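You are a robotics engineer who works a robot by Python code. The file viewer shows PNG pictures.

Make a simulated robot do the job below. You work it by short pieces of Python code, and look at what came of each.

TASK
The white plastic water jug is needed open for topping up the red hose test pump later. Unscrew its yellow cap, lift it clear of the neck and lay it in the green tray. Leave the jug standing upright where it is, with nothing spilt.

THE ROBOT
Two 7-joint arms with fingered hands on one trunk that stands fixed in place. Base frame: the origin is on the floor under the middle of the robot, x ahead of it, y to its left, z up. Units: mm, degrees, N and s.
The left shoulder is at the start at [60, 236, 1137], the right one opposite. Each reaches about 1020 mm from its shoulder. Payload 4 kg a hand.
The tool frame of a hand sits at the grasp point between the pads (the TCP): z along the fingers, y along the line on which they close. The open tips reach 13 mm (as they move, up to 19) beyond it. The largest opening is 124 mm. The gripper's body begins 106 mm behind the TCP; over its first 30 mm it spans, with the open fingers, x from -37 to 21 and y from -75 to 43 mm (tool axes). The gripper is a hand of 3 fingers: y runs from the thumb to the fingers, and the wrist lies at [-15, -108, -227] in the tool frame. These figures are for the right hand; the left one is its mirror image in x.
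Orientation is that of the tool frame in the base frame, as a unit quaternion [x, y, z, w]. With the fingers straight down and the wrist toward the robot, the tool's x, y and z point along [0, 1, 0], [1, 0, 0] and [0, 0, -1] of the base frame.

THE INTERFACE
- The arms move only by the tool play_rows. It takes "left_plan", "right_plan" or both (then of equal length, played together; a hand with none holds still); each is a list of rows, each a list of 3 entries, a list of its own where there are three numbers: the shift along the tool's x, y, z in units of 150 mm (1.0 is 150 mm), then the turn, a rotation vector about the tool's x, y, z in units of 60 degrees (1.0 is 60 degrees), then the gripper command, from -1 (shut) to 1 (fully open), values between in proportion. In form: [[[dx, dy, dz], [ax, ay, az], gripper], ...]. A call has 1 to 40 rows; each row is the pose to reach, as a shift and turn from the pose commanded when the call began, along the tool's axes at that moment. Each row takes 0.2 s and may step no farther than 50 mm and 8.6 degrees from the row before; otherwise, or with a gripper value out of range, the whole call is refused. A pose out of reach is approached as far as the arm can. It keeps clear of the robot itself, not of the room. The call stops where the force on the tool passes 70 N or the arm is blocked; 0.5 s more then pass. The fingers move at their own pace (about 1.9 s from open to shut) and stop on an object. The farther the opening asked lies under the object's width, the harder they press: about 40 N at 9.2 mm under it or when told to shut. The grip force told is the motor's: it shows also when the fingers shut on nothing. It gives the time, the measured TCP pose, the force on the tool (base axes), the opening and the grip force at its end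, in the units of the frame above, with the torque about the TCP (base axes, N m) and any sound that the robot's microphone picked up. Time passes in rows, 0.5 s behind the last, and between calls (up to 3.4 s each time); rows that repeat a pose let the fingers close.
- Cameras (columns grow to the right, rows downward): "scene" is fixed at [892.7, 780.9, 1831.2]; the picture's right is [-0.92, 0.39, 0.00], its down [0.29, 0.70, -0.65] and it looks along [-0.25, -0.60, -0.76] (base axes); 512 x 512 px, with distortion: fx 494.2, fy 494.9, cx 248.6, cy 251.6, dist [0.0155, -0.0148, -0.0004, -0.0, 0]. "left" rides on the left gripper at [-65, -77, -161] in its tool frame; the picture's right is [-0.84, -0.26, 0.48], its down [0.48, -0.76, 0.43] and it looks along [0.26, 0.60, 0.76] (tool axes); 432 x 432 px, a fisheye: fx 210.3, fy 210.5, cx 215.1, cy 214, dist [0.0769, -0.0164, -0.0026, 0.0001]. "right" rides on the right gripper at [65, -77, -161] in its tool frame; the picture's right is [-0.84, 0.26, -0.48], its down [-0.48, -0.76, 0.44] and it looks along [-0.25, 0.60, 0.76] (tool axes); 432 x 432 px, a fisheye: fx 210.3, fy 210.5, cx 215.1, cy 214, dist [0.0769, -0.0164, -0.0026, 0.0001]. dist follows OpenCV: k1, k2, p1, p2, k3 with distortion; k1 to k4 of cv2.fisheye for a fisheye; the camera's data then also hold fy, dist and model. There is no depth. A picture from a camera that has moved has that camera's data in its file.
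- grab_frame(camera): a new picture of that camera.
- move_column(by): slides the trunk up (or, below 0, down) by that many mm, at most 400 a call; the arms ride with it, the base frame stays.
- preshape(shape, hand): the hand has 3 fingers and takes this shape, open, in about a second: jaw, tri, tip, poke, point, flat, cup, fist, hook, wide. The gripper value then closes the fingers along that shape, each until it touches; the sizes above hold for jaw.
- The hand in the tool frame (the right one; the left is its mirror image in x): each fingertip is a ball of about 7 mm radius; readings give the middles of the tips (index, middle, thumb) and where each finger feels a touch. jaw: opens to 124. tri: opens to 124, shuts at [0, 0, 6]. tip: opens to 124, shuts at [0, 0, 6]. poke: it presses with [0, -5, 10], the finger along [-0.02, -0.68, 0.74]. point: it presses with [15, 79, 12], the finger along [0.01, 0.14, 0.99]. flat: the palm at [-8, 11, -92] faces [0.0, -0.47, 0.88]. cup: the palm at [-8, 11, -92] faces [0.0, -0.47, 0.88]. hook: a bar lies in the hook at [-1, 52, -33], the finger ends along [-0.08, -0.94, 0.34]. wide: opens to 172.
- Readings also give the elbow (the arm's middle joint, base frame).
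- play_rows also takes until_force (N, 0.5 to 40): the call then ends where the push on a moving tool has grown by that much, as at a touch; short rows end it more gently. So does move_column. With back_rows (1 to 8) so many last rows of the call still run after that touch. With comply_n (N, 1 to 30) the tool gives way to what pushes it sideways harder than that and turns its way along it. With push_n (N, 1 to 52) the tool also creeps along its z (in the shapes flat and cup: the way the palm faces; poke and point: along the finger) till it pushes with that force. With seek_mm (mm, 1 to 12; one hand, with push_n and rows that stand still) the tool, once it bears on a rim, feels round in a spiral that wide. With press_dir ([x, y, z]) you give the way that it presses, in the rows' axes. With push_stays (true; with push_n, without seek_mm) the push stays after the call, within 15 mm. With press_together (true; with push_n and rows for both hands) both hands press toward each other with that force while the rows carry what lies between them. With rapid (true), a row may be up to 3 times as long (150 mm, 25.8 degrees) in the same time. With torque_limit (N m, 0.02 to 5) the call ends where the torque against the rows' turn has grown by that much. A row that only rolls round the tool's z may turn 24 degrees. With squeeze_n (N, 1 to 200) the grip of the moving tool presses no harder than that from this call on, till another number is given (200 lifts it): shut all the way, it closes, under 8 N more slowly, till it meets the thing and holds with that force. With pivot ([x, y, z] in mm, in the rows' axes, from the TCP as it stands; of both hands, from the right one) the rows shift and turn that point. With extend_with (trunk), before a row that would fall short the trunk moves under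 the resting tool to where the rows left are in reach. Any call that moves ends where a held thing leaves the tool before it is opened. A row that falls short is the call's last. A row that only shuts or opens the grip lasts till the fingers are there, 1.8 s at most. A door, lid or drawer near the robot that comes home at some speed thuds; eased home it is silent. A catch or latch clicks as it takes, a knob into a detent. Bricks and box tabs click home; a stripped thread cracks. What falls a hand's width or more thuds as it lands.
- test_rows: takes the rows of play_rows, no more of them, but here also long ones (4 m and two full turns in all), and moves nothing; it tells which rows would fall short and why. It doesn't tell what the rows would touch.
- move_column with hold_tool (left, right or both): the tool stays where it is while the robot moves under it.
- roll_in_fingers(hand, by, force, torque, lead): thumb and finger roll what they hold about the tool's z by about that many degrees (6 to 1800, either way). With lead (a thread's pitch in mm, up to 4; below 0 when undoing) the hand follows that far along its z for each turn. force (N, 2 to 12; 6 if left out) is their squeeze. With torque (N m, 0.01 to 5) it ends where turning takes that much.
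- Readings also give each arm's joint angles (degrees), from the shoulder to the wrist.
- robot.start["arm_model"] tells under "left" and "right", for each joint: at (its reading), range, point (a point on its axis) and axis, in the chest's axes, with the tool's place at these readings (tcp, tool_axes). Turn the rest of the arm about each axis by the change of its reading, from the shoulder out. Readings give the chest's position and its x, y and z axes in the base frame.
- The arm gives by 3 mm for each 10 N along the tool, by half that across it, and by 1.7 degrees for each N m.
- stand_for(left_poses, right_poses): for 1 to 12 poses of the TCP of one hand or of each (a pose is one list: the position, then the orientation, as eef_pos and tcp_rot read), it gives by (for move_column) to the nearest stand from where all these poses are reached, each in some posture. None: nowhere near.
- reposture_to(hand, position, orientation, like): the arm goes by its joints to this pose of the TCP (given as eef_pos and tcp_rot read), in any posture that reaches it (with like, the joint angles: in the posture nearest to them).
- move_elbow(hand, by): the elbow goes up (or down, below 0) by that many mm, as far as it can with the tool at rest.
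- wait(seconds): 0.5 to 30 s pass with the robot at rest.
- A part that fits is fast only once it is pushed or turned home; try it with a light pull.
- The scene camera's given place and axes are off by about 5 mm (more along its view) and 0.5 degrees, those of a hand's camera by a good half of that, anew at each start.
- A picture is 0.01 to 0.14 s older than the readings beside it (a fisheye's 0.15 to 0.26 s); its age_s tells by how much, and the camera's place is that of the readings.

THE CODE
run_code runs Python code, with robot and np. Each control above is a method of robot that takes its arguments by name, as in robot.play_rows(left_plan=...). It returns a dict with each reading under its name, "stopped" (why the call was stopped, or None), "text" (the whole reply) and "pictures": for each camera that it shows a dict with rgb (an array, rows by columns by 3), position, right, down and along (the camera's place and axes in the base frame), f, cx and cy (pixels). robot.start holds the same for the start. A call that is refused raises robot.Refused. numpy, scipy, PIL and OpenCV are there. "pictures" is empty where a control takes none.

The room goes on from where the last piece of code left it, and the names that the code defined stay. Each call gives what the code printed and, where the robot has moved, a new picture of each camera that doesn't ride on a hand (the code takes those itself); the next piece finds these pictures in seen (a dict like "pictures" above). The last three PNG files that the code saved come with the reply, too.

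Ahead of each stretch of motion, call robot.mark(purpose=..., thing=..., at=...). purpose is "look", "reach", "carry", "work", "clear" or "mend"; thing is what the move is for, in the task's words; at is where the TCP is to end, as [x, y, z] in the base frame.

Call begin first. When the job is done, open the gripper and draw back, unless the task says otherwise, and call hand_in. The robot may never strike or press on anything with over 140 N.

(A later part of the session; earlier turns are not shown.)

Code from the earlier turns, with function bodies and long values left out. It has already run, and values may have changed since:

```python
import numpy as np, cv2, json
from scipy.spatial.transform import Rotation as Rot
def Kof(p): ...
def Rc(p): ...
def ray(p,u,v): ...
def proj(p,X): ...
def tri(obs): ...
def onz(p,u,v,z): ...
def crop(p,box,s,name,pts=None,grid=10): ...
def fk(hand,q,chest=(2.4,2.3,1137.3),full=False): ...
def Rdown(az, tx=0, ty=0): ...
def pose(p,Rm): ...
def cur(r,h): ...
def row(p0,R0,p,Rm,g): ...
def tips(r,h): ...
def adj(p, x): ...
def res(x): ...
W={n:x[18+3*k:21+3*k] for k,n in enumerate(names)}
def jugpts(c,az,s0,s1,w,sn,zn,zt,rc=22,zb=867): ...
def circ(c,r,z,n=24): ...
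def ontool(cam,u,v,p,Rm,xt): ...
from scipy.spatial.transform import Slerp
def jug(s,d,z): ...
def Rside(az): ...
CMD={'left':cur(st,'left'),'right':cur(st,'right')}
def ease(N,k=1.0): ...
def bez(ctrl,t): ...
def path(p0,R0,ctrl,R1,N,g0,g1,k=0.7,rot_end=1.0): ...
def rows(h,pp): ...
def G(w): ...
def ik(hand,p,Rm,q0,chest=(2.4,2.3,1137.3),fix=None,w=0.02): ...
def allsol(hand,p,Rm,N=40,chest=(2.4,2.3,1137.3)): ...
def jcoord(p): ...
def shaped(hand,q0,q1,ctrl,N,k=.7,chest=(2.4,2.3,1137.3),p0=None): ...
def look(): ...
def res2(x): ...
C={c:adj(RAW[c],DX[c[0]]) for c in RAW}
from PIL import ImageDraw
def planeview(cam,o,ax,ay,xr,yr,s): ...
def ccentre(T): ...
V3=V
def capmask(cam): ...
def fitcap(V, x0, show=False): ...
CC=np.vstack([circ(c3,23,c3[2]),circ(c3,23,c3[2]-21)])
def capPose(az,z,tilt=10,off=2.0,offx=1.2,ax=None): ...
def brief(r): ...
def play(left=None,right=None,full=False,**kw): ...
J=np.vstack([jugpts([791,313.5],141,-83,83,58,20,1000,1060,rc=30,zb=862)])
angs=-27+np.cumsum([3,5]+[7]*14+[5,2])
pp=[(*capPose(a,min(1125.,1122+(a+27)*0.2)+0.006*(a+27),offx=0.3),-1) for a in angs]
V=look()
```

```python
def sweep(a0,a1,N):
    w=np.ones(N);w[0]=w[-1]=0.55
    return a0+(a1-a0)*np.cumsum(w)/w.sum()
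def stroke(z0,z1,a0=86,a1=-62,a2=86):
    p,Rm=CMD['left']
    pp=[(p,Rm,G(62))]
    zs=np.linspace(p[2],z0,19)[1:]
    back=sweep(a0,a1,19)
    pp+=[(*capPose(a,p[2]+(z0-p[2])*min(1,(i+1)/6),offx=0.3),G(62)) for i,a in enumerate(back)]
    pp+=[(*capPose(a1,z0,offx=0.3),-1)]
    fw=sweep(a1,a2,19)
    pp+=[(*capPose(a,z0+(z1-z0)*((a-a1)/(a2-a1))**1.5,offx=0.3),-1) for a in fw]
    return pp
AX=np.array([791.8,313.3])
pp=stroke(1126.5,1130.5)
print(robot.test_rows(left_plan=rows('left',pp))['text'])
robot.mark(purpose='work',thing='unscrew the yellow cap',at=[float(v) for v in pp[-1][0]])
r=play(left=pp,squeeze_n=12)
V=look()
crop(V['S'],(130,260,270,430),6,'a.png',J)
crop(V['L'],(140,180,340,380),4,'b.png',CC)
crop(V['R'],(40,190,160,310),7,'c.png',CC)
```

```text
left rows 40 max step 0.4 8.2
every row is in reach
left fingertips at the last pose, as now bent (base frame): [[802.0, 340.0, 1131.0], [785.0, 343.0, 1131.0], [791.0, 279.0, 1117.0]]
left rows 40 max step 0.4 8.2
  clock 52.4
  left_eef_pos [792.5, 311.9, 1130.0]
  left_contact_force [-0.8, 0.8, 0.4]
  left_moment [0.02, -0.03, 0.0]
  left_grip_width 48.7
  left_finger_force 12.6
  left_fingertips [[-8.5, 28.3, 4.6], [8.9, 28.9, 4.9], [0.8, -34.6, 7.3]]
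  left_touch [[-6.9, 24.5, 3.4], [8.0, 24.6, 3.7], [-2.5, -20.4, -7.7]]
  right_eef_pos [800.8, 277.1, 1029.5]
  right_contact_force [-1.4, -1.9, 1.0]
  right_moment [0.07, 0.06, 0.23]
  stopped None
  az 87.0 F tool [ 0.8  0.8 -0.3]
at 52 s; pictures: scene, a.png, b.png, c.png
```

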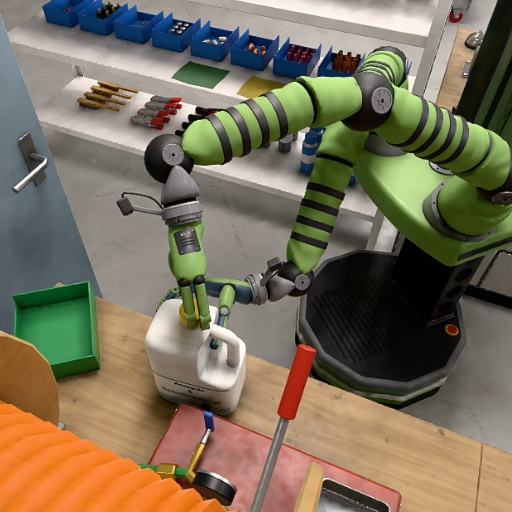

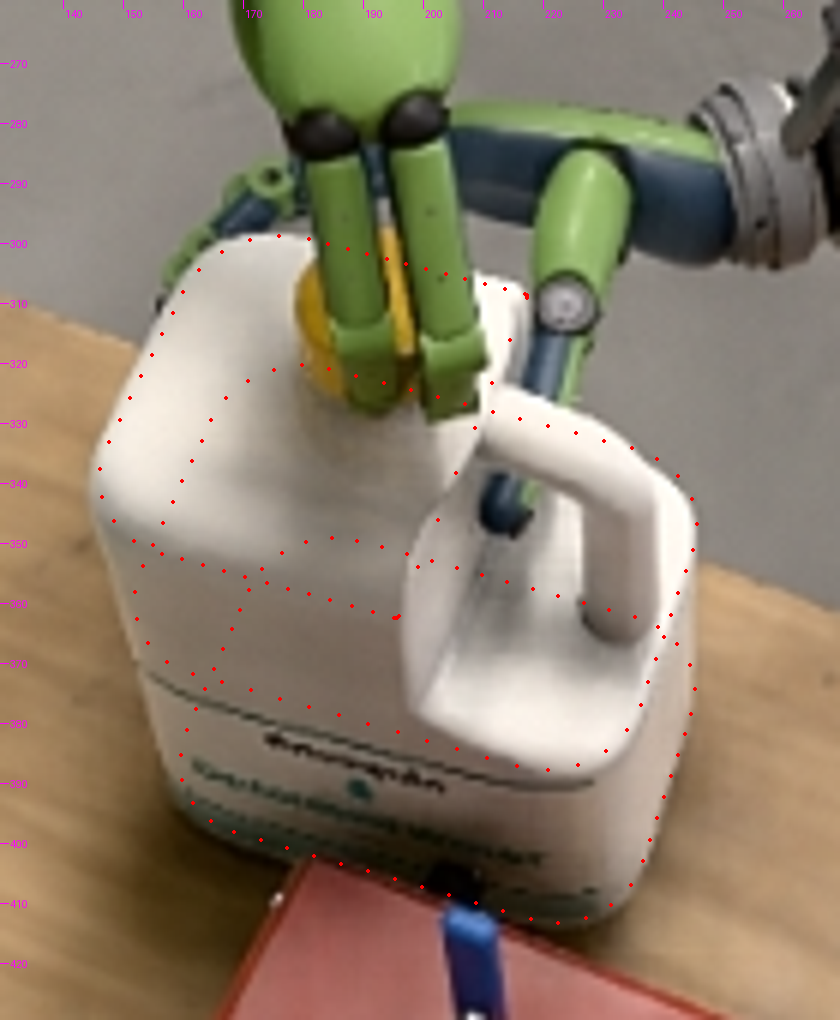

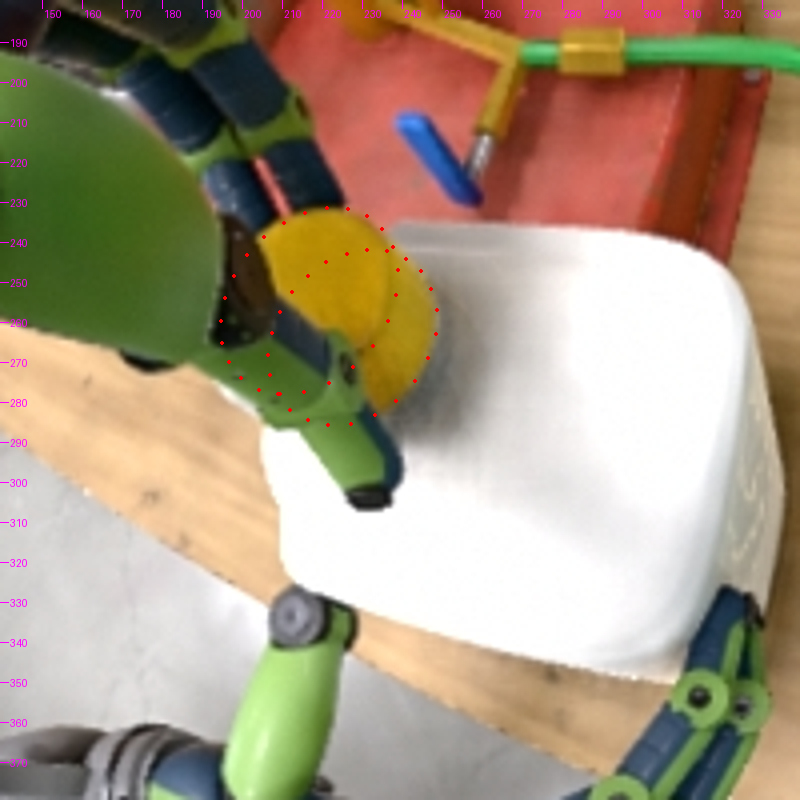

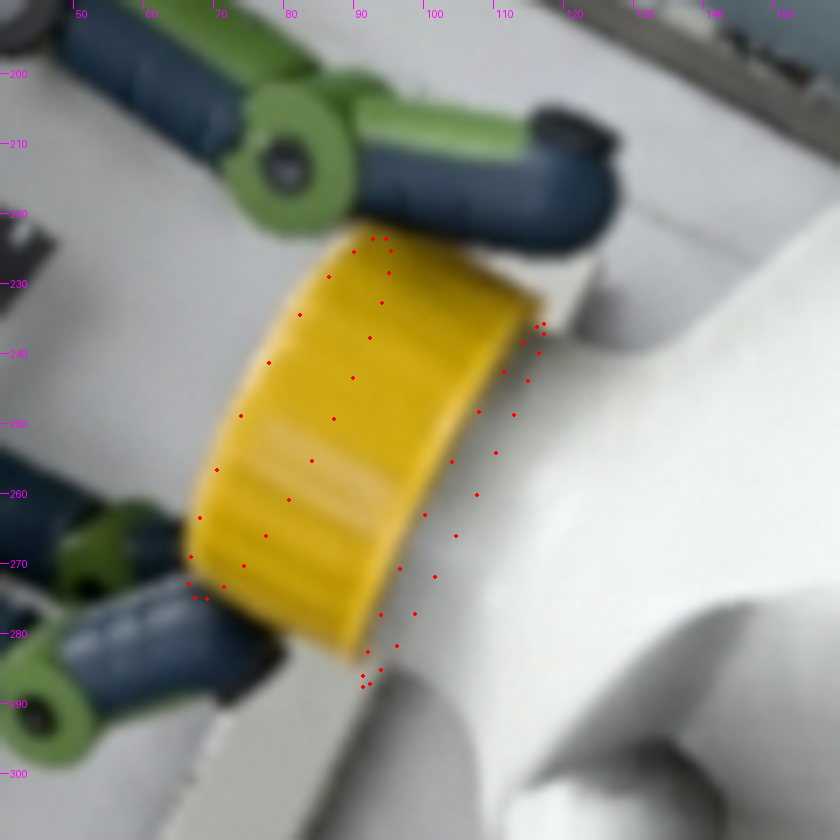

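```python
p,Rm=CMD['left']
pp=[(p+[0,0,d],Rm,-1) for d in (2,5,9,14,19,24,29,34)]
robot.mark(purpose='carry',thing='yellow cap',at=[float(v) for v in pp[-1][0]])
r=play(left=pp,until_force=4)
V=look()
crop(V['S'],(130,260,270,430),6,'a.png')
crop(V['L'],(140,180,340,380),4,'b.png')
crop(V['R'],(0,130,180,310),5,'c.png')
```

```text
left rows 8 max step 5.0 0
  clock 54.6
  left_eef_pos [791.7, 310.2, 1165.1]
  left_contact_force [0.3, 0.5, 0.4]
  left_moment [-0.01, -0.01, -0.02]
  left_grip_width 48.5
  left_finger_force 11.8
  left_fingertips [[-8.5, 28.3, 4.6], [8.9, 28.9, 4.9], [-1.6, -34.7, 7.4]]
  left_touch [[-6.8, 23.8, 3.8], [6.5, 24.4, 3.9], [-2.4, -20.2, -7.8]]
  right_eef_pos [800.8, 277.1, 1029.5]
  right_contact_force [-1.4, -2.7, 1.3]
  right_moment [0.05, 0.05, 0.21]
  stopped None
  az 86.9 F tool [-0.3  0.6 -0.3]
at 55 s; pictures: scene, a.png, b.png, c.png
```

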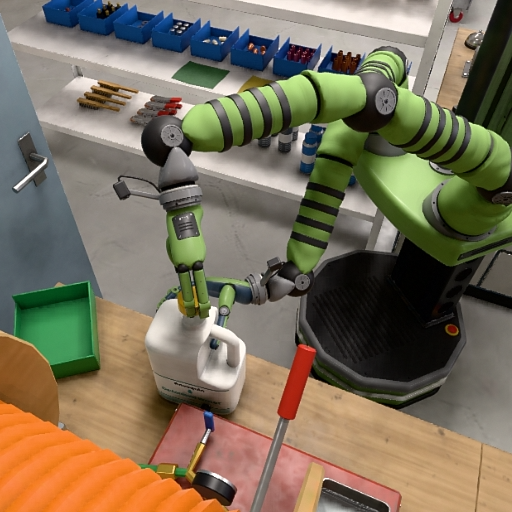

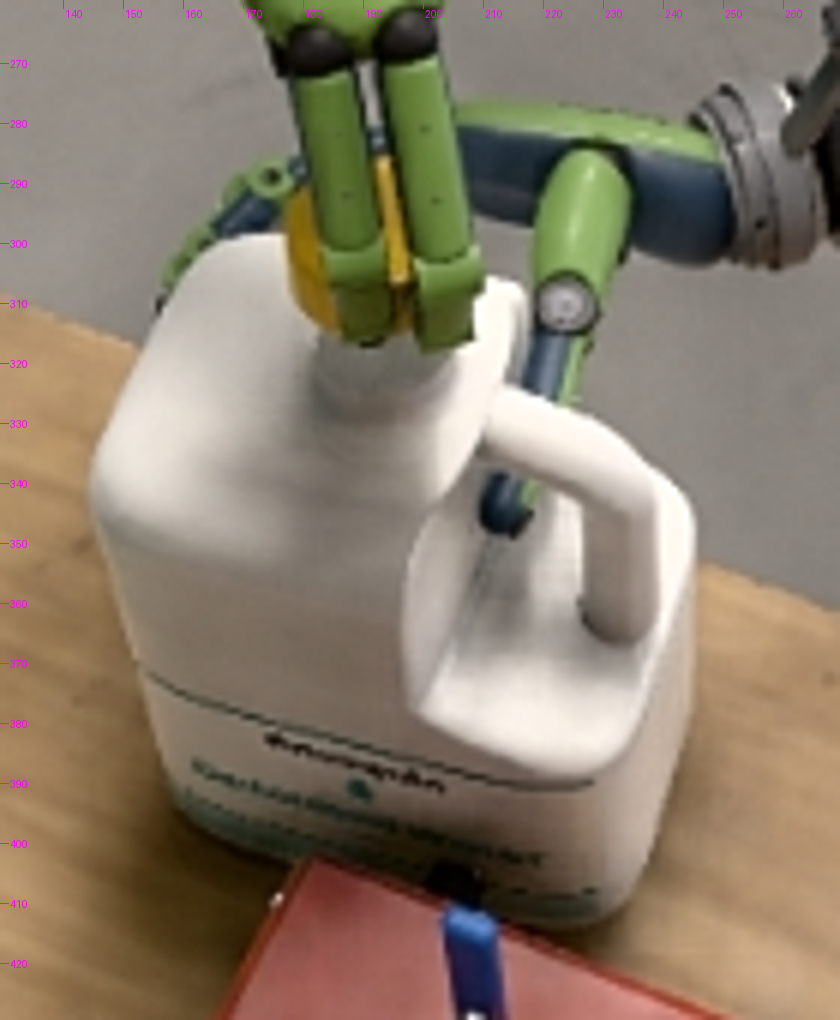

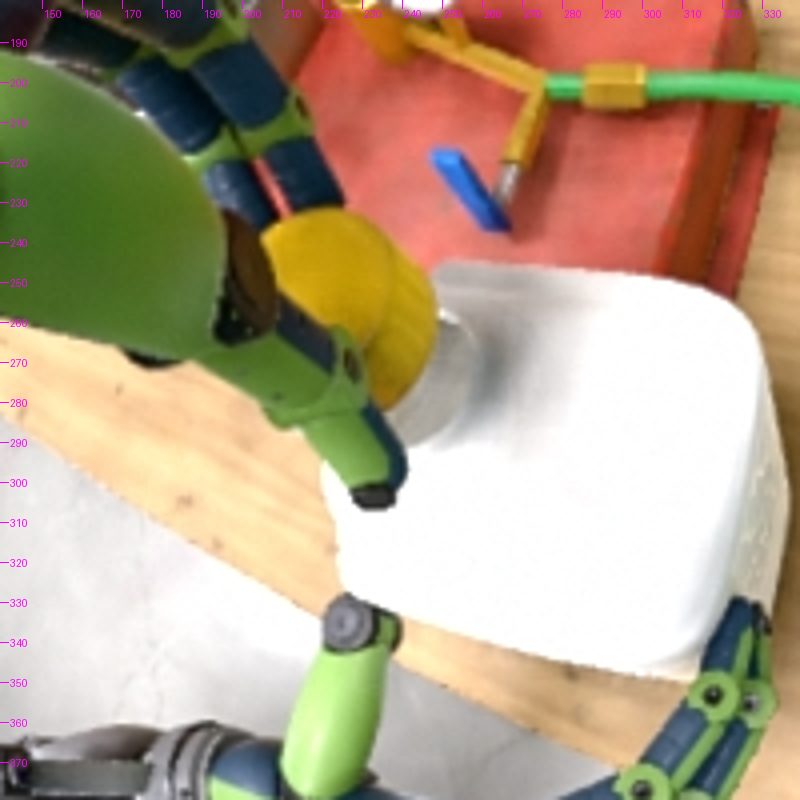

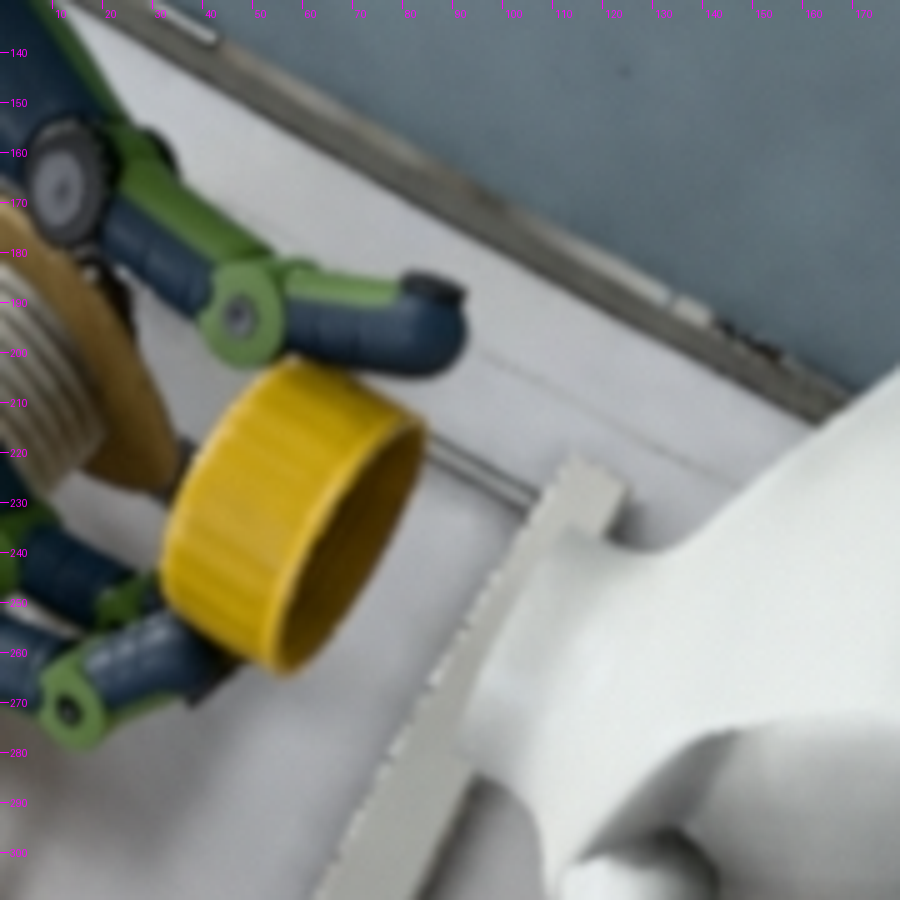

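```python
r5=r;V5=V
pm,Rm_=cur(r,'left')
im=planeview(V['R'],pm,Rm_[:,1],Rm_[:,2],(-100,100),(-150,50),5);d=ImageDraw.Draw(im)
for v in range(-100,101,20): d.line([(v+100)*5,0,(v+100)*5,1000],fill=(255,0,255),width=1);d.text(((v+100)*5+2,2),str(v),fill=(255,255,255))
for v in range(-140,51,20): d.line([0,(v+150)*5,1000,(v+150)*5],fill=(255,0,255),width=1);d.text((2,(v+150)*5+2),str(v),fill=(255,255,255))
im.save('a.png')
TP=np.array([W[k] for k in ('t_nr','t_nl','t_nlb','bench','t_fr','t_fl')])
crop(V3['L'],(250,100,380,210),8,'b.png',TP)
crop(V['L'],(250,150,432,380),4,'c.png',TP)
```

```text
at 55 s; pictures: a.png, b.png, c.png
```

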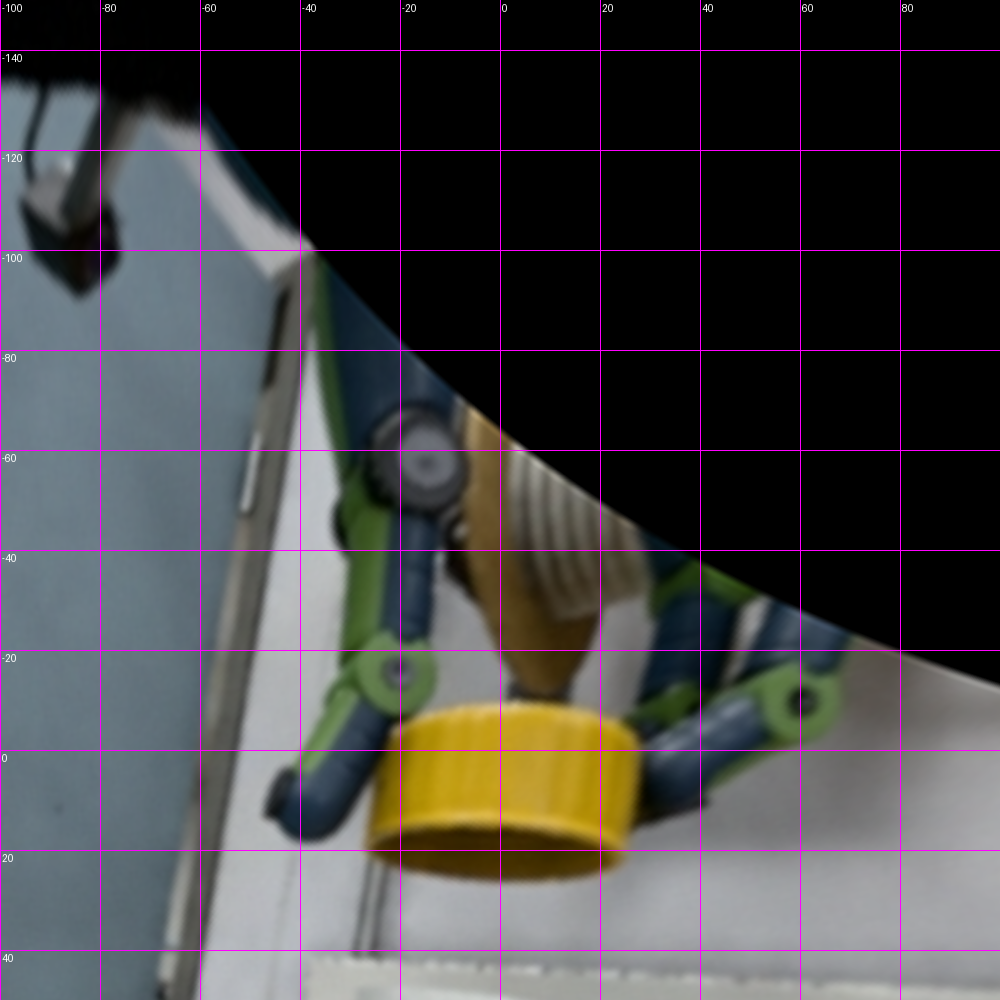

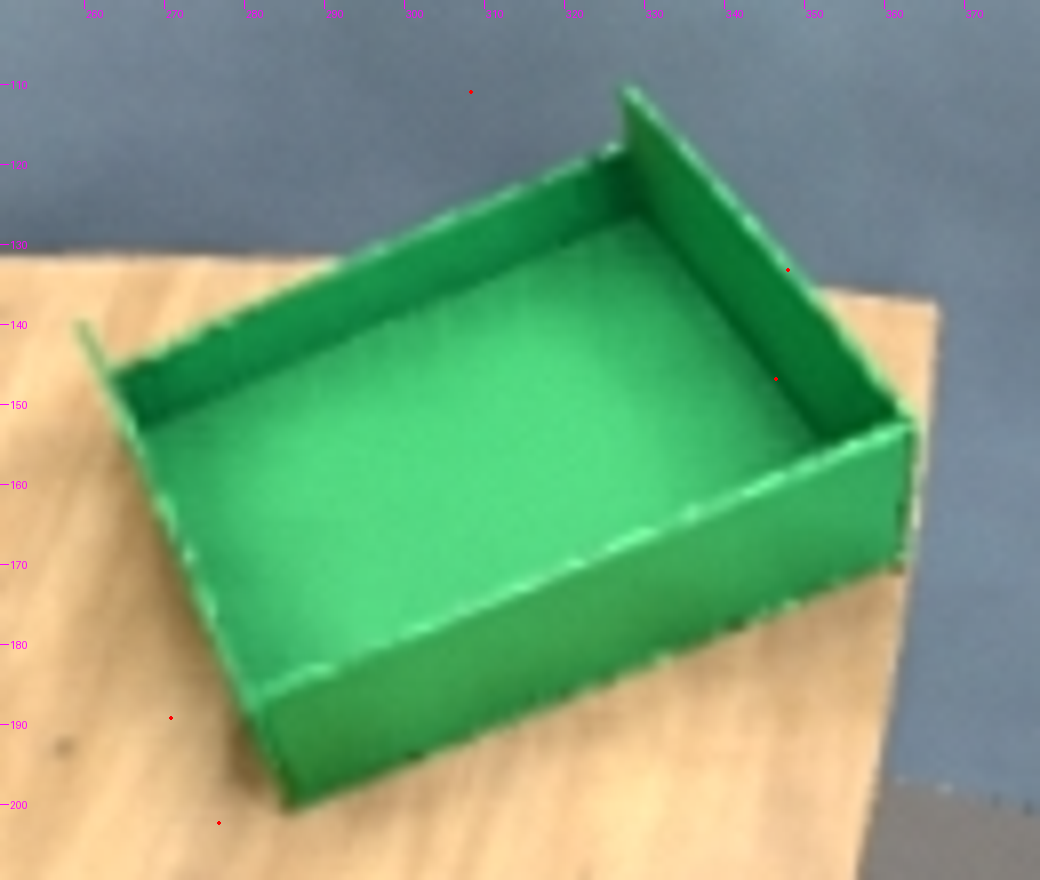

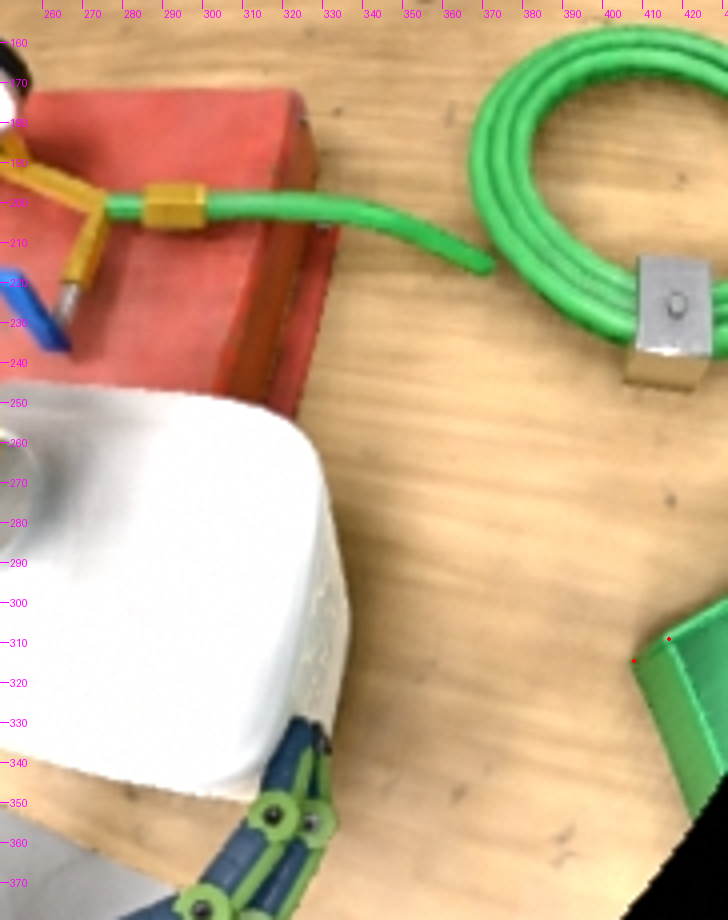

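```python
from scipy.optimize import minimize
A=W['t_nr'][:2];B=W['t_nl'][:2];tu=(B-A)/np.linalg.norm(B-A);tn=np.array([tu[1],-tu[0]]);TL=np.linalg.norm(B-A)
RIM=919.5;FLOOR=864.
def chain(a,b,ra,rb,k=8): return [(np.array(a)*(1-t)+np.array(b)*t,ra*(1-t)+rb*t) for t in np.linspace(0,1,k)]
def handmodel(op):
    H=chain([-1,-35-op,8],[-4,-23-op*.8,-15],7.5,9)+[(np.array([-1,-41-op,8.]),5)]+chain([-4,-23-op*.8,-15],[-8,-21-op*.5,-54],9,12)+chain([-8,-21-op*.5,-54],[-10,-20,-100],14,18)
    for s in(-1,1): H+=chain([8.5*s,28.5+op,4.7],[12*s,51+op,-10],7.5,9)+chain([12*s,51+op,-10],[14*s,55+op,-42],9,10)+chain([14*s,55+op,-42],[14*s,41,-103],10,12)
    H+=chain([8,20,-105],[8,-35,-135],24,28)+[(np.array([12,-50,-150.]),38),(np.array([-65,-77,-161.]),22),(np.array([15,-108,-227.]),55)]
    return np.array([h[0] for h in H]),np.array([h[1] for h in H])
t=np.linspace(0,2*np.pi,24,endpoint=False);ct=np.radians(7)
cax=np.array([0,-np.sin(ct),np.cos(ct)]);cy_=np.array([0,np.cos(ct),np.sin(ct)]);cc=np.array([0,1.2,8.])
CAPP=np.vstack([cc+cax*h+24*(np.outer(np.cos(t),[1,0,0])+np.outer(np.sin(t),cy_)) for h in(-10.5,10.5)])
HP,HR=[np.concatenate(z) for z in zip(handmodel(0),handmodel(5),(CAPP,np.zeros(len(CAPP))))]
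def clear(p,Rm):
    X=HP@Rm.T+p;a=(X[:,:2]-A)@tn;b=(X[:,:2]-A)@tu;z=X[:,2]
    up=np.maximum(z-RIM,0)
    dn=np.hypot(np.maximum(np.abs(a-1.5)-2,0),up)-HR
    dr=np.hypot(np.maximum(np.abs(b-1.5)-2,0),np.hypot(up,np.maximum(-a,0)))-HR
    return dn,dr,z-HR-FLOOR,a
SH=np.array([61.,236.5])
def wr(p,Rm): return p+Rm@[15,-108,-227]
def mk(v): return v[:3],Rdown(v[3],v[4],v[5])
for ty0,az0,tx0 in((0,-10,40),(30,-50,20),(-30,30,20),(45,-80,10),(-45,60,10)):
  for reach in (764,):
    cons=[{'type':'ineq','fun':lambda v:np.concatenate([clear(*mk(v))[0]-4,clear(*mk(v))[1]-8,clear(*mk(v))[2]-1,[reach-np.linalg.norm(wr(*mk(v))[:2]-SH)],clear(*mk(v))[3][-48:]-8])}]
    s=minimize(lambda v:(mk(v)[0]+mk(v)[1]@cc)[2],[1030,80,925,az0,tx0,ty0],constraints=cons,method='SLSQP',options={'maxiter':300})
    p,Rm=mk(s.x);print(s.success,s.x.round(1),'cap centre above floor',round(s.fun-FLOOR,1),'lowest edge',((CAPP@Rm.T+p)[:,2].min()-FLOOR).round(1),'cap tilt',np.degrees(np.arccos(-(Rm@cax)[2])).round(0),'wrist',wr(p,Rm).round(0))
```

```text
True [1039.8  107.6  893.8   36.9   22.   -38.1] cap centre above floor 24.4 lowest edge 1.0 cap tilt 40.0 wrist [ 818.  131. 1010.]
True [1027.   107.7  894.8   47.6    6.3  -44.7] cap centre above floor 25.3 lowest edge 1.0 cap tilt 44.0 wrist [ 818.  131. 1033.]
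True [1039.8  107.6  893.8   36.9   22.   -38.1] cap centre above floor 24.4 lowest edge 1.0 cap tilt 40.0 wrist [ 818.  131. 1010.]
True [1039.8  107.6  893.8   36.9   22.   -38.1] cap centre above floor 24.4 lowest edge 1.0 cap tilt 40.0 wrist [ 818.  131. 1010.]
True [1039.8  107.6  893.8   36.9   22.   -38.1] cap centre above floor 24.4 lowest edge 1.0 cap tilt 40.0 wrist [ 818.  131. 1010.]
at 55 s; pictures: none, as the robot has not moved
```

```python
res_=[]
for (az0,tx0,ty0) in((37,22,-38),(-50,20,35)):
  for maxtilt in (36,40,44):
    def cf(v):
        p,Rm=mk(v);dn,dr,df,a=clear(p,Rm)
        return np.concatenate([dn-v[6],dr-15,df[:-48]-2.5,df[-48:],[763-np.linalg.norm(wr(p,Rm)[:2]-SH)],a[-48:]-8,[maxtilt-np.degrees(np.arccos(-(Rm@cax)[2]))],[108-wr(p,Rm)[1]],[0.5-df[-48:].min()]])
    s=minimize(lambda v:-v[6],[1035,70,895,az0,tx0,ty0,0],constraints=[{'type':'ineq','fun':cf}],method='SLSQP',options={'maxiter':500})
    p,Rm=mk(s.x);dn,dr,df,a=clear(p,Rm)
    print(s.success,s.x.round(1),'hand floor',df[:-48].min().round(1),'cap floor',df[-48:].min().round(1),'wrist',wr(p,Rm).round(0),'cam',(p+Rm@[-65,-77,-161]).round(0),'crit',HP[dn.argmin()].round(0))
    res_.append(s.x)
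qL=np.array(r5['left_joint angles']);print(qL,r5['left_elbow'],r5['right_joint angles'])
for v in (res_[1],res_[4]):
    p,Rm=mk(v);allsol('left',p,Rm,14,chest=(2.4,2.3,1037.));print()
```

```text
True [1026.4   87.4  892.8   36.    19.2  -34.9    0. ] hand floor 2.5 cap floor 0.5 wrist [ 813.  108. 1025.] cam [ 900.   43. 1027.] crit [ -8. -24. -54.]
True [1034.1   85.9  893.3   38.3   20.6  -38.9    2.4] hand floor 2.5 cap floor 0.5 wrist [ 813.  108. 1012.] cam [ 900.   45. 1022.] crit [ -8. -24. -54.]
True [1035.5   82.3  893.9   42.1   16.8  -43.9    3.9] hand floor 6.0 cap floor 0.5 wrist [ 813.  108. 1009.] cam [ 903.   50. 1026.] crit [ -8. -23. -61.]
True [1005.3   80.   892.9  -33.7   17.6   35.3  -10.3] hand floor 2.5 cap floor 0.5 wrist [ 805.   71. 1045.] cam [840.  15. 959.] crit [ -6. -22. -32.]
True [1017.6   84.5  893.4  -42.    18.1   39.2  -11.6] hand floor 2.9 cap floor 0.5 wrist [ 810.   94. 1036.] cam [842.  38. 949.] crit [ -7. -21. -48.]
True [1029.2   90.5  893.7  -46.7   19.8   43.4  -12.6] hand floor 2.5 cap floor 0.5 wrist [ 813.  108. 1022.] cam [848.  53. 935.] crit [ -8. -24. -54.]
[-30.5  63.6 -61.5  42.6 -14.4  82.6  83.8] [390.8, 145.5, 1337.0] [-48.5, 83.4, -15.9, 64.4, 59.1, -59.3, 53.1]
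27 [-15.  83. -27.  29. 120. -13. -69.] [ 451.  163. 1083.]
27 [-16.  83. -31.  29. 126. -13. -72.] [ 450.  159. 1082.]
27 [-10.  81.  -7.  29. -84.  18. 117.] [ 454.  183. 1082.]
27 [-18.  85. -43.  29. -31.  11.  97.] [ 448.  147. 1079.]
27 [ -6.  81.   8.  29.  81. -22. -64.] [ 457.  197. 1076.]
27 [-20.  87. -53.  29.  -5.  10.  81.] [ 446.  138. 1073.]
27 [ -4.  82.  17.  29.  74. -25. -65.] [ 458.  205. 1072.]
27 [ -3.  82.  24.  29.  68. -26. -66.] [ 459.  210. 1067.]
27 [  0.  84.  37.  29.  59. -29. -70.] [ 460.  219. 1057.]
23 [  6.  95.  90.  29.  22. -38. -88.] [ 459.  225. 1003.]

28 [-15.  80. -21.  30. -11.   8. -28.] [ 449.  161. 1098.]
28 [-15.  80. -22.  30.  -9.   8. -29.] [ 449.  161. 1098.]
0 [-12.  80.  -8.  30. 136. -10. 172.] [ 451.  175. 1096.]
28 [-12.  80.  -7.  30. -46.  10.  -7.] [ 452.  176. 1096.]
28 [-11.  79.  -3.  30. -52.  11.  -4.] [ 452.  180. 1095.]
28 [-11.  79.  -2.  30. -55.  11.  -2.] [ 453.  181. 1095.]
28 [ -22.   85.  -53.   30. -118.  -12.  109.] [ 443.  130. 1088.]
0 [  -4.   80.   25.   30.   90.  -18. -172.] [ 457.  206. 1082.]
0 [  -4.   80.   25.   30.   90.  -18. -172.] [ 457.  206. 1082.]
28 [-24.  90. -76.  30. -89. -18. 103.] [ 439.  112. 1070.]
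28 [   3.   87.   64.   30. -120.   28.   -0.] [ 460.  222. 1044.]
20 [ -24.   98. -107.   30.  -63.  -27.  109.] [ 437.  103. 1038.]
at 55 s; pictures: none, as the robot has not moved
```

```python
print('door foot',onz(C['R'],196,281,0),onz(C['L'],388,178,0),'hinge',onz(C['R'],180,122,0))
print('door handle',tri([(C['S'],16,189),(C['L'],366,42),(C['R1'],266,84),(C['L1'],202,100)]))
def cf(v):
    p,Rm=mk(v);dn,dr,df,a=clear(p,Rm)
    return np.concatenate([dn-v[6],dr-15,df[:-48]-3,df[-48:],[768-np.linalg.norm(wr(p,Rm)[:2]-SH)],a[-48:]-8,[41-np.degrees(np.arccos(-(Rm@cax)[2]))],[112-wr(p,Rm)[1]],[0.5-df[-48:].min()]])
s=minimize(lambda v:-v[6],res_[1],constraints=[{'type':'ineq','fun':cf}],method='SLSQP',options={'maxiter':500});print(s.x.round(1))
PT,RT=mk(s.x);print(PT,wr(PT,RT))
OVER=PT+np.array([-14,2,205]);print(OVER)
pl0,Rl0=CMD['left'];pr0,Rr0=CMD['right']
out1=pr0-Rr0[:,2]*95
ROUT=np.array([670,-190,1120.])
rp=[(pr0,Rr0,1)]
rp2=[(pr0-Rr0[:,2]*d,Rr0,1) for d in (8,24,46,72)]
rp2+=path(rp2[-1][0],Rr0,[pr0-Rr0[:,2]*190+[0,0,10],[640,20,1110],ROUT],Rside(0),16,1,1,k=0.0)
# slow the last rows
tt=np.concatenate([np.linspace(0,0.9,14)[1:],[0.95,0.985,1.0]]);sl=Slerp([0,1],Rot.from_matrix([Rr0,Rside(0)]))
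b0=rp2[3][0]
rp2=rp2[:4]+[(bez([b0,pr0-Rr0[:,2]*190+[0,0,10],[640,20,1110],ROUT],t),sl(t).as_matrix(),1) for t in tt]
lp2=path(pl0,Rl0,[pl0+[40,-45,25],OVER+[-30,30,50],OVER],RT,20,-1,-1,k=.9)
rp_=rp+rp2;lp_=[(pl0,Rl0,-1)]+lp2
print(robot.test_rows(left_plan=rows('left',lp_),right_plan=rows('right',rp_))['text'])
ql=qL.copy();qr=np.array(r5['right_joint angles'])
def segd(a,b,c,d):
    t=np.linspace(0,1,15)[:,None];return np.linalg.norm((a+(b-a)*t)[:,None]-(c+(d-c)*t)[None],axis=2).min()
for (p,Rm,g),(p2,R2,g2) in zip(lp_,rp_):
    ql,e1,_,a_=ik('left',p,Rm,ql);qr,e2,_,b_=ik('right',p2,R2,qr)
    dd=min(segd(*u,*w) for u in((a_[1],a_[3]),(a_[3],a_[5]),(a_[5],p)) for w in((b_[1],b_[3]),(b_[3],b_[5]),(b_[5],p2)))
    print(p.round(0),ql.round(0),round(e1),'|',p2.round(0),qr.round(0),round(e2),round(dd),jcoord(p2+R2@[0,-69,2]).round(0))
```

```text
door foot [ 977.4 -415.9    0. ] [ 979.2 -438.4    0. ] hinge [2494.8  349.1    0. ]
door handle (array([1058.6, -248.8, 1021.1]), [0.7, 2.7, 2.0, 0.6])
[1040.5   87.2  893.4   38.6   20.1  -40.1    6.5]
[1040.53096551   87.23802981  893.37630651] [ 818.84150718  112.         1010.24644339]
[1026.53096551   89.23802981 1098.37630651]
left rows 21 max step 31.3 5.2
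right rows 21 max step 40.8 2.4
every row is in reach
left fingertips at the last pose, as now bent (base frame): [[1057.0, 102.0, 1110.0], [1052.0, 115.0, 1101.0], [1011.0, 69.0, 1083.0]]
right fingertips at the last pose, as now bent (base frame): [[671.0, -246.0, 1125.0], [671.0, -247.0, 1108.0], [669.0, -123.0, 1117.0]]
[ 791.  311. 1164.] [-30.  64. -61.  42. -14.  82.  83.] 0 | [ 802.  278. 1030.] [-48.  84. -16.  64.  59. -59.  53.] 0 137 [  40.   62. 1030.]
[ 793.  310. 1165.] [-30.  64. -61.  43. -14.  81.  83.] 0 | [ 795.  273. 1030.] [-49.  83. -16.  66.  58. -60.  54.] 0 134 [  42.   54. 1030.]
[ 796.  307. 1167.] [-31.  63. -61.  44. -15.  79.  83.] 0 | [ 782.  264. 1030.] [-50.  81. -16.  71.  57. -61.  57.] 0 128 [  47.   39. 1030.]
[ 801.  301. 1169.] [-32.  63. -61.  46. -15.  77.  83.] 0 | [ 764.  252. 1030.] [-51.  79. -17.  77.  56. -64.  60.] 0 122 [  53.   18. 1030.]
[ 808.  294. 1170.] [-33.  62. -61.  48. -15.  74.  83.] 0 | [ 742.  237. 1030.] [-52.  77. -17.  84.  55. -66.  64.] 0 117 [  61.   -7. 1030.]
[ 818.  283. 1172.] [-34.  62. -60.  49. -15.  70.  83.] 0 | [ 723.  223. 1032.] [-53.  75. -16.  88.  58. -69.  64.] 0 111 [  65.  -28. 1033.]
[ 832.  270. 1172.] [-35.  61. -60.  49. -15.  66.  84.] 0 | [ 707.  205. 1037.] [-54.  73. -16.  92.  60. -71.  65.] 0 106 [  66.  -49. 1037.]
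[ 849.  254. 1171.] [-35.  62. -59.  50. -14.  62.  84.] 0 | [ 693.  186. 1042.] [-55.  71. -16.  96.  62. -74.  66.] 0 103 [  63.  -71. 1043.]
[ 868.  236. 1169.] [-35.  62. -58.  49. -14.  58.  84.] 0 | [ 681.  164. 1049.] [-56.  69. -16. 100.  64. -75.  67.] 0 100 [  57.  -92. 1049.]
[ 890.  216. 1165.] [-34.  63. -57.  48. -14.  53.  83.] 0 | [ 672.  139. 1056.] [-56.  67. -16. 104.  65. -77.  68.] 0 100 [  48. -115. 1057.]
[ 913.  195. 1160.] [-33.  65. -55.  46. -13.  49.  83.] 0 | [ 665.  113. 1064.] [-56.  65. -17. 107.  66. -78.  69.] 0 102 [  36. -137. 1065.]
[ 935.  174. 1153.] [-32.  66. -54.  44. -13.  44.  83.] 0 | [ 659.   84. 1073.] [-56.  62. -17. 110.  67. -79.  70.] 0 107 [  20. -161. 1073.]
[ 956.  155. 1145.] [-30.  68. -52.  41. -12.  40.  82.] 0 | [ 656.   54. 1081.] [-56.  60. -18. 114.  68. -80.  70.] 0 115 [   2. -184. 1081.]
[ 975.  137. 1137.] [-29.  70. -51.  39. -12.  35.  82.] 0 | [ 654.   21. 1089.] [-55.  57. -20. 117.  68. -80.  71.] 0 127 [ -19. -209. 1089.]
[ 991.  123. 1129.] [-27.  72. -50.  36. -11.  31.  81.] 0 | [ 654.  -14. 1097.] [-54.  55. -21. 120.  68. -80.  72.] 0 142 [ -43. -234. 1097.]
[1003.  111. 1121.] [-26.  73. -48.  35. -11.  27.  80.] 0 | [ 655.  -50. 1104.] [-53.  53. -23. 122.  67. -80.  73.] 0 160 [ -69. -259. 1104.]
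[1013.  102. 1114.] [-24.  74. -47.  34. -11.  23.  79.] 0 | [ 658.  -89. 1110.] [-51.  51. -25. 124.  66. -80.  74.] 0 182 [ -97. -285. 1110.]
[1019.   96. 1108.] [-23.  75. -46.  34. -11.  19.  78.] 0 | [ 662. -129. 1115.] [-49.  49. -27. 126.  64. -79.  74.] 0 207 [-128. -312. 1115.]
[1023.   92. 1103.] [-23.  75. -45.  34. -11.  16.  77.] 0 | [ 666. -159. 1118.] [-47.  47. -29. 127.  63. -79.  75.] 0 226 [-151. -332. 1118.]
[1026.   90. 1100.] [-22.  76. -44.  34. -11.  14.  76.] 0 | [ 669. -181. 1120.] [-46.  47. -30. 127.  61. -78.  75.] 0 241 [-168. -346. 1120.]
[1027.   89. 1098.] [-22.  76. -43.  34. -11.  13.  76.] 0 | [ 670. -190. 1120.] [-46.  46. -30. 127.  61. -78.  75.] 0 248 [-175. -352. 1120.]
at 55 s; pictures: scene
```

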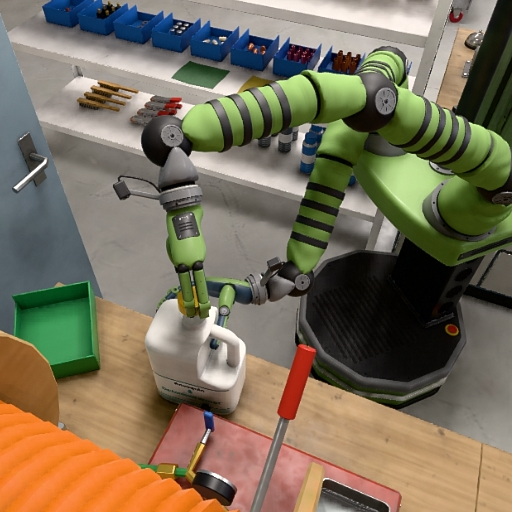

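```python
ROUT=np.array([690,-200,1060.])
rp2=[(pr0-Rr0[:,2]*d,Rr0,1) for d in (8,24,48,76)]
b0=rp2[3][0];RO=Rside(-5);sl=Slerp([0,1],Rot.from_matrix([Rr0,RO]))
tt=np.concatenate([np.linspace(0,0.9,13)[1:],[0.955,0.987,1.0]])
rp2+=[(bez([b0,pr0-Rr0[:,2]*165,[690,20,1040],ROUT],t),sl(t).as_matrix(),1) for t in tt]
for delay in (0,4,7):
    lp2=[(pl0,Rl0,-1)]*delay+path(pl0,Rl0,[pl0+[40,-30,25],OVER+[-30,30,50],OVER],RT,18,-1,-1,k=.9)
    N=max(len(lp2),len(rp2));lp_=[(pl0,Rl0,-1)]+lp2+[lp2[-1]]*(N-len(lp2));rp_=[(pr0,Rr0,1)]+rp2+[rp2[-1]]*(N-len(rp2))
    ql=qL.copy();qr=np.array(r5['right_joint angles']);ds=[]
    for (p,Rm,g),(p2,R2,g2) in zip(lp_,rp_):
        ql,e1,_,a_=ik('left',p,Rm,ql);qr,e2,_,b_=ik('right',p2,R2,qr)
        ds.append(round(min(segd(*u,*w) for u in((a_[1],a_[3]),(a_[3],a_[5]),(a_[5],p)) for w in((b_[1],b_[3]),(b_[3],b_[5]),(b_[5],p2)))))
    print(delay,ds,qr.round(0),b_[3].round(0),b_[5].round(0))
print([jcoord(p2+R2@[0,-69,2]).round(0)[:2].tolist() for p2,R2,g in rp_[:9]])
print(robot.test_rows(left_plan=rows('left',lp_),right_plan=rows('right',rp_))['text'])
```

```text
0 [137, 134, 129, 123, 118, 113, 108, 104, 102, 101, 103, 109, 119, 132, 151, 173, 197, 217, 230, 235] [-41.  57. -29. 120.  66. -79.  78.] [ 336.  -95. 1392.] [ 474.  -73. 1045.]
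4 [137, 134, 128, 121, 116, 112, 110, 111, 113, 115, 119, 124, 130, 139, 151, 168, 188, 207, 221, 229, 232, 234, 235] [-41.  57. -29. 120.  66. -79.  78.] [ 336.  -95. 1392.] [ 474.  -73. 1045.]
7 [137, 134, 128, 121, 116, 112, 109, 110, 113, 117, 123, 130, 140, 149, 160, 172, 189, 203, 214, 220, 223, 226, 229, 232, 234, 235] [-41.  57. -29. 120.  66. -79.  78.] [ 336.  -95. 1392.] [ 474.  -73. 1045.]
[[40.0, 62.0], [42.0, 54.0], [47.0, 39.0], [54.0, 16.0], [62.0, -11.0], [64.0, -27.0], [61.0, -45.0], [54.0, -63.0], [43.0, -83.0]]
left rows 26 max step 35.3 5.8
right rows 26 max step 46.0 2.9
every row is in reach
left fingertips at the last pose, as now bent (base frame): [[1057.0, 102.0, 1110.0], [1052.0, 115.0, 1101.0], [1011.0, 69.0, 1083.0]]
right fingertips at the last pose, as now bent (base frame): [[685.0, -256.0, 1065.0], [685.0, -257.0, 1048.0], [694.0, -134.0, 1057.0]]
at 55 s; pictures: scene
```

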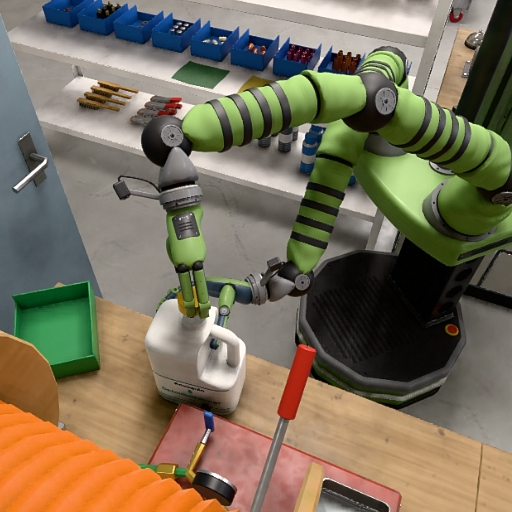

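```python
az1,tx1,ty1=s.x[3:6]
N=24;sm=lambda t:0.5-0.5*np.cos(np.pi*np.clip(t,0,1))
lp2=[]
for i in range(1,N+1):
    a=86+(az1-86)*sm(i/11);u=sm((i-3)/(N-3));w=sm((i-6)/(N-6))
    lp2.append((bez([pl0,pl0+[40,-30,25],OVER+[-30,30,50],OVER],u),Rdown(a,10+(tx1-10)*w,ty1*w),-1))
rp3=rp2+[rp2[-1]]*(N-len(rp2))
lp_=[(pl0,Rl0,-1)]+lp2;rp_=[(pr0,Rr0,1)]+rp3
t_=robot.test_rows(left_plan=rows('left',lp_),right_plan=rows('right',rp_))['text'];print(t_)
if 'every row' in t_:
    robot.mark(purpose='carry',thing='yellow cap',at=[float(v) for v in OVER])
    r=play(lp_,rp_,full=True)
    V=look()
    crop(V['S'],(0,200,270,430),4,'a.png',J,grid=20)
    crop(V['L'],(0,0,432,432),2,'b.png',TP,grid=20)
    crop(V['R'],(0,0,432,432),2,'c.png',TP,grid=20)
```

```text
left rows 25 max step 31.6 6.7
right rows 25 max step 46.0 2.9
every row is in reach
left fingertips at the last pose, as now bent (base frame): [[1057.0, 102.0, 1110.0], [1052.0, 115.0, 1101.0], [1011.0, 69.0, 1083.0]]
right fingertips at the last pose, as now bent (base frame): [[685.0, -256.0, 1065.0], [685.0, -257.0, 1048.0], [694.0, -134.0, 1057.0]]
left rows 25 max step 31.6 6.7
right rows 25 max step 46.0 2.9
clock: 61.9
left_eef_pos: [1032.0, 92.5, 1098.8]
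left_tcp_rot: [0.45, 0.809, 0.007, 0.377]
left_contact_force: [0.3, -0.1, 0.6]
left_moment: [0.01, -0.03, -0.01]
left_grip_width: 47.8
left_finger_force: 11.8
left_shape: jaw
left_fingertips: [[-8.5, 28.3, 4.6], [8.5, 27.7, 5.2], [0.3, -34.9, 6.3]]
left_touch: [[-6.1, 24.1, 3.3], [7.8, 24.1, 3.9], [-2.3, -19.9, -7.0]]
left_joint angles: [-22.0, 75.8, -44.8, 33.1, -10.1, 14.0, 76.1]
left_elbow: [434.3, 145.6, 1245.5]
right_eef_pos: [685.6, -199.2, 1056.6]
right_tcp_rot: [0.709, -0.036, 0.704, 0.032]
right_contact_force: [0.4, 0.1, 0.6]
right_moment: [-0.03, -0.03, 0.02]
right_grip_width: 123.8
right_finger_force: 0.0
right_shape: jaw
right_fingertips: [[7.9, 69.3, 4.8], [-9.1, 69.2, 5.6], [0.0, -69.2, 2.4]]
right_joint angles: [-41.3, 55.6, -27.6, 120.9, 67.1, -79.7, 77.9]
right_elbow: [332.1, -102.2, 1394.8]
left joints allow a turn about the tool's z of: [30.0, -10.0]
right joints allow a turn about the tool's z of: [210.0, -290.0]
trunk travel left (down, up): [-498.0, 92.0]
chest position: [4.5, 0.5, 1134.2]
chest axes: [[1.0, 0.0, -0.0029], [0.0, 1.0, -0.0001], [0.0029, 0.0001, 1.0]]
at 62 s; pictures: scene, a.png, b.png, c.png
```

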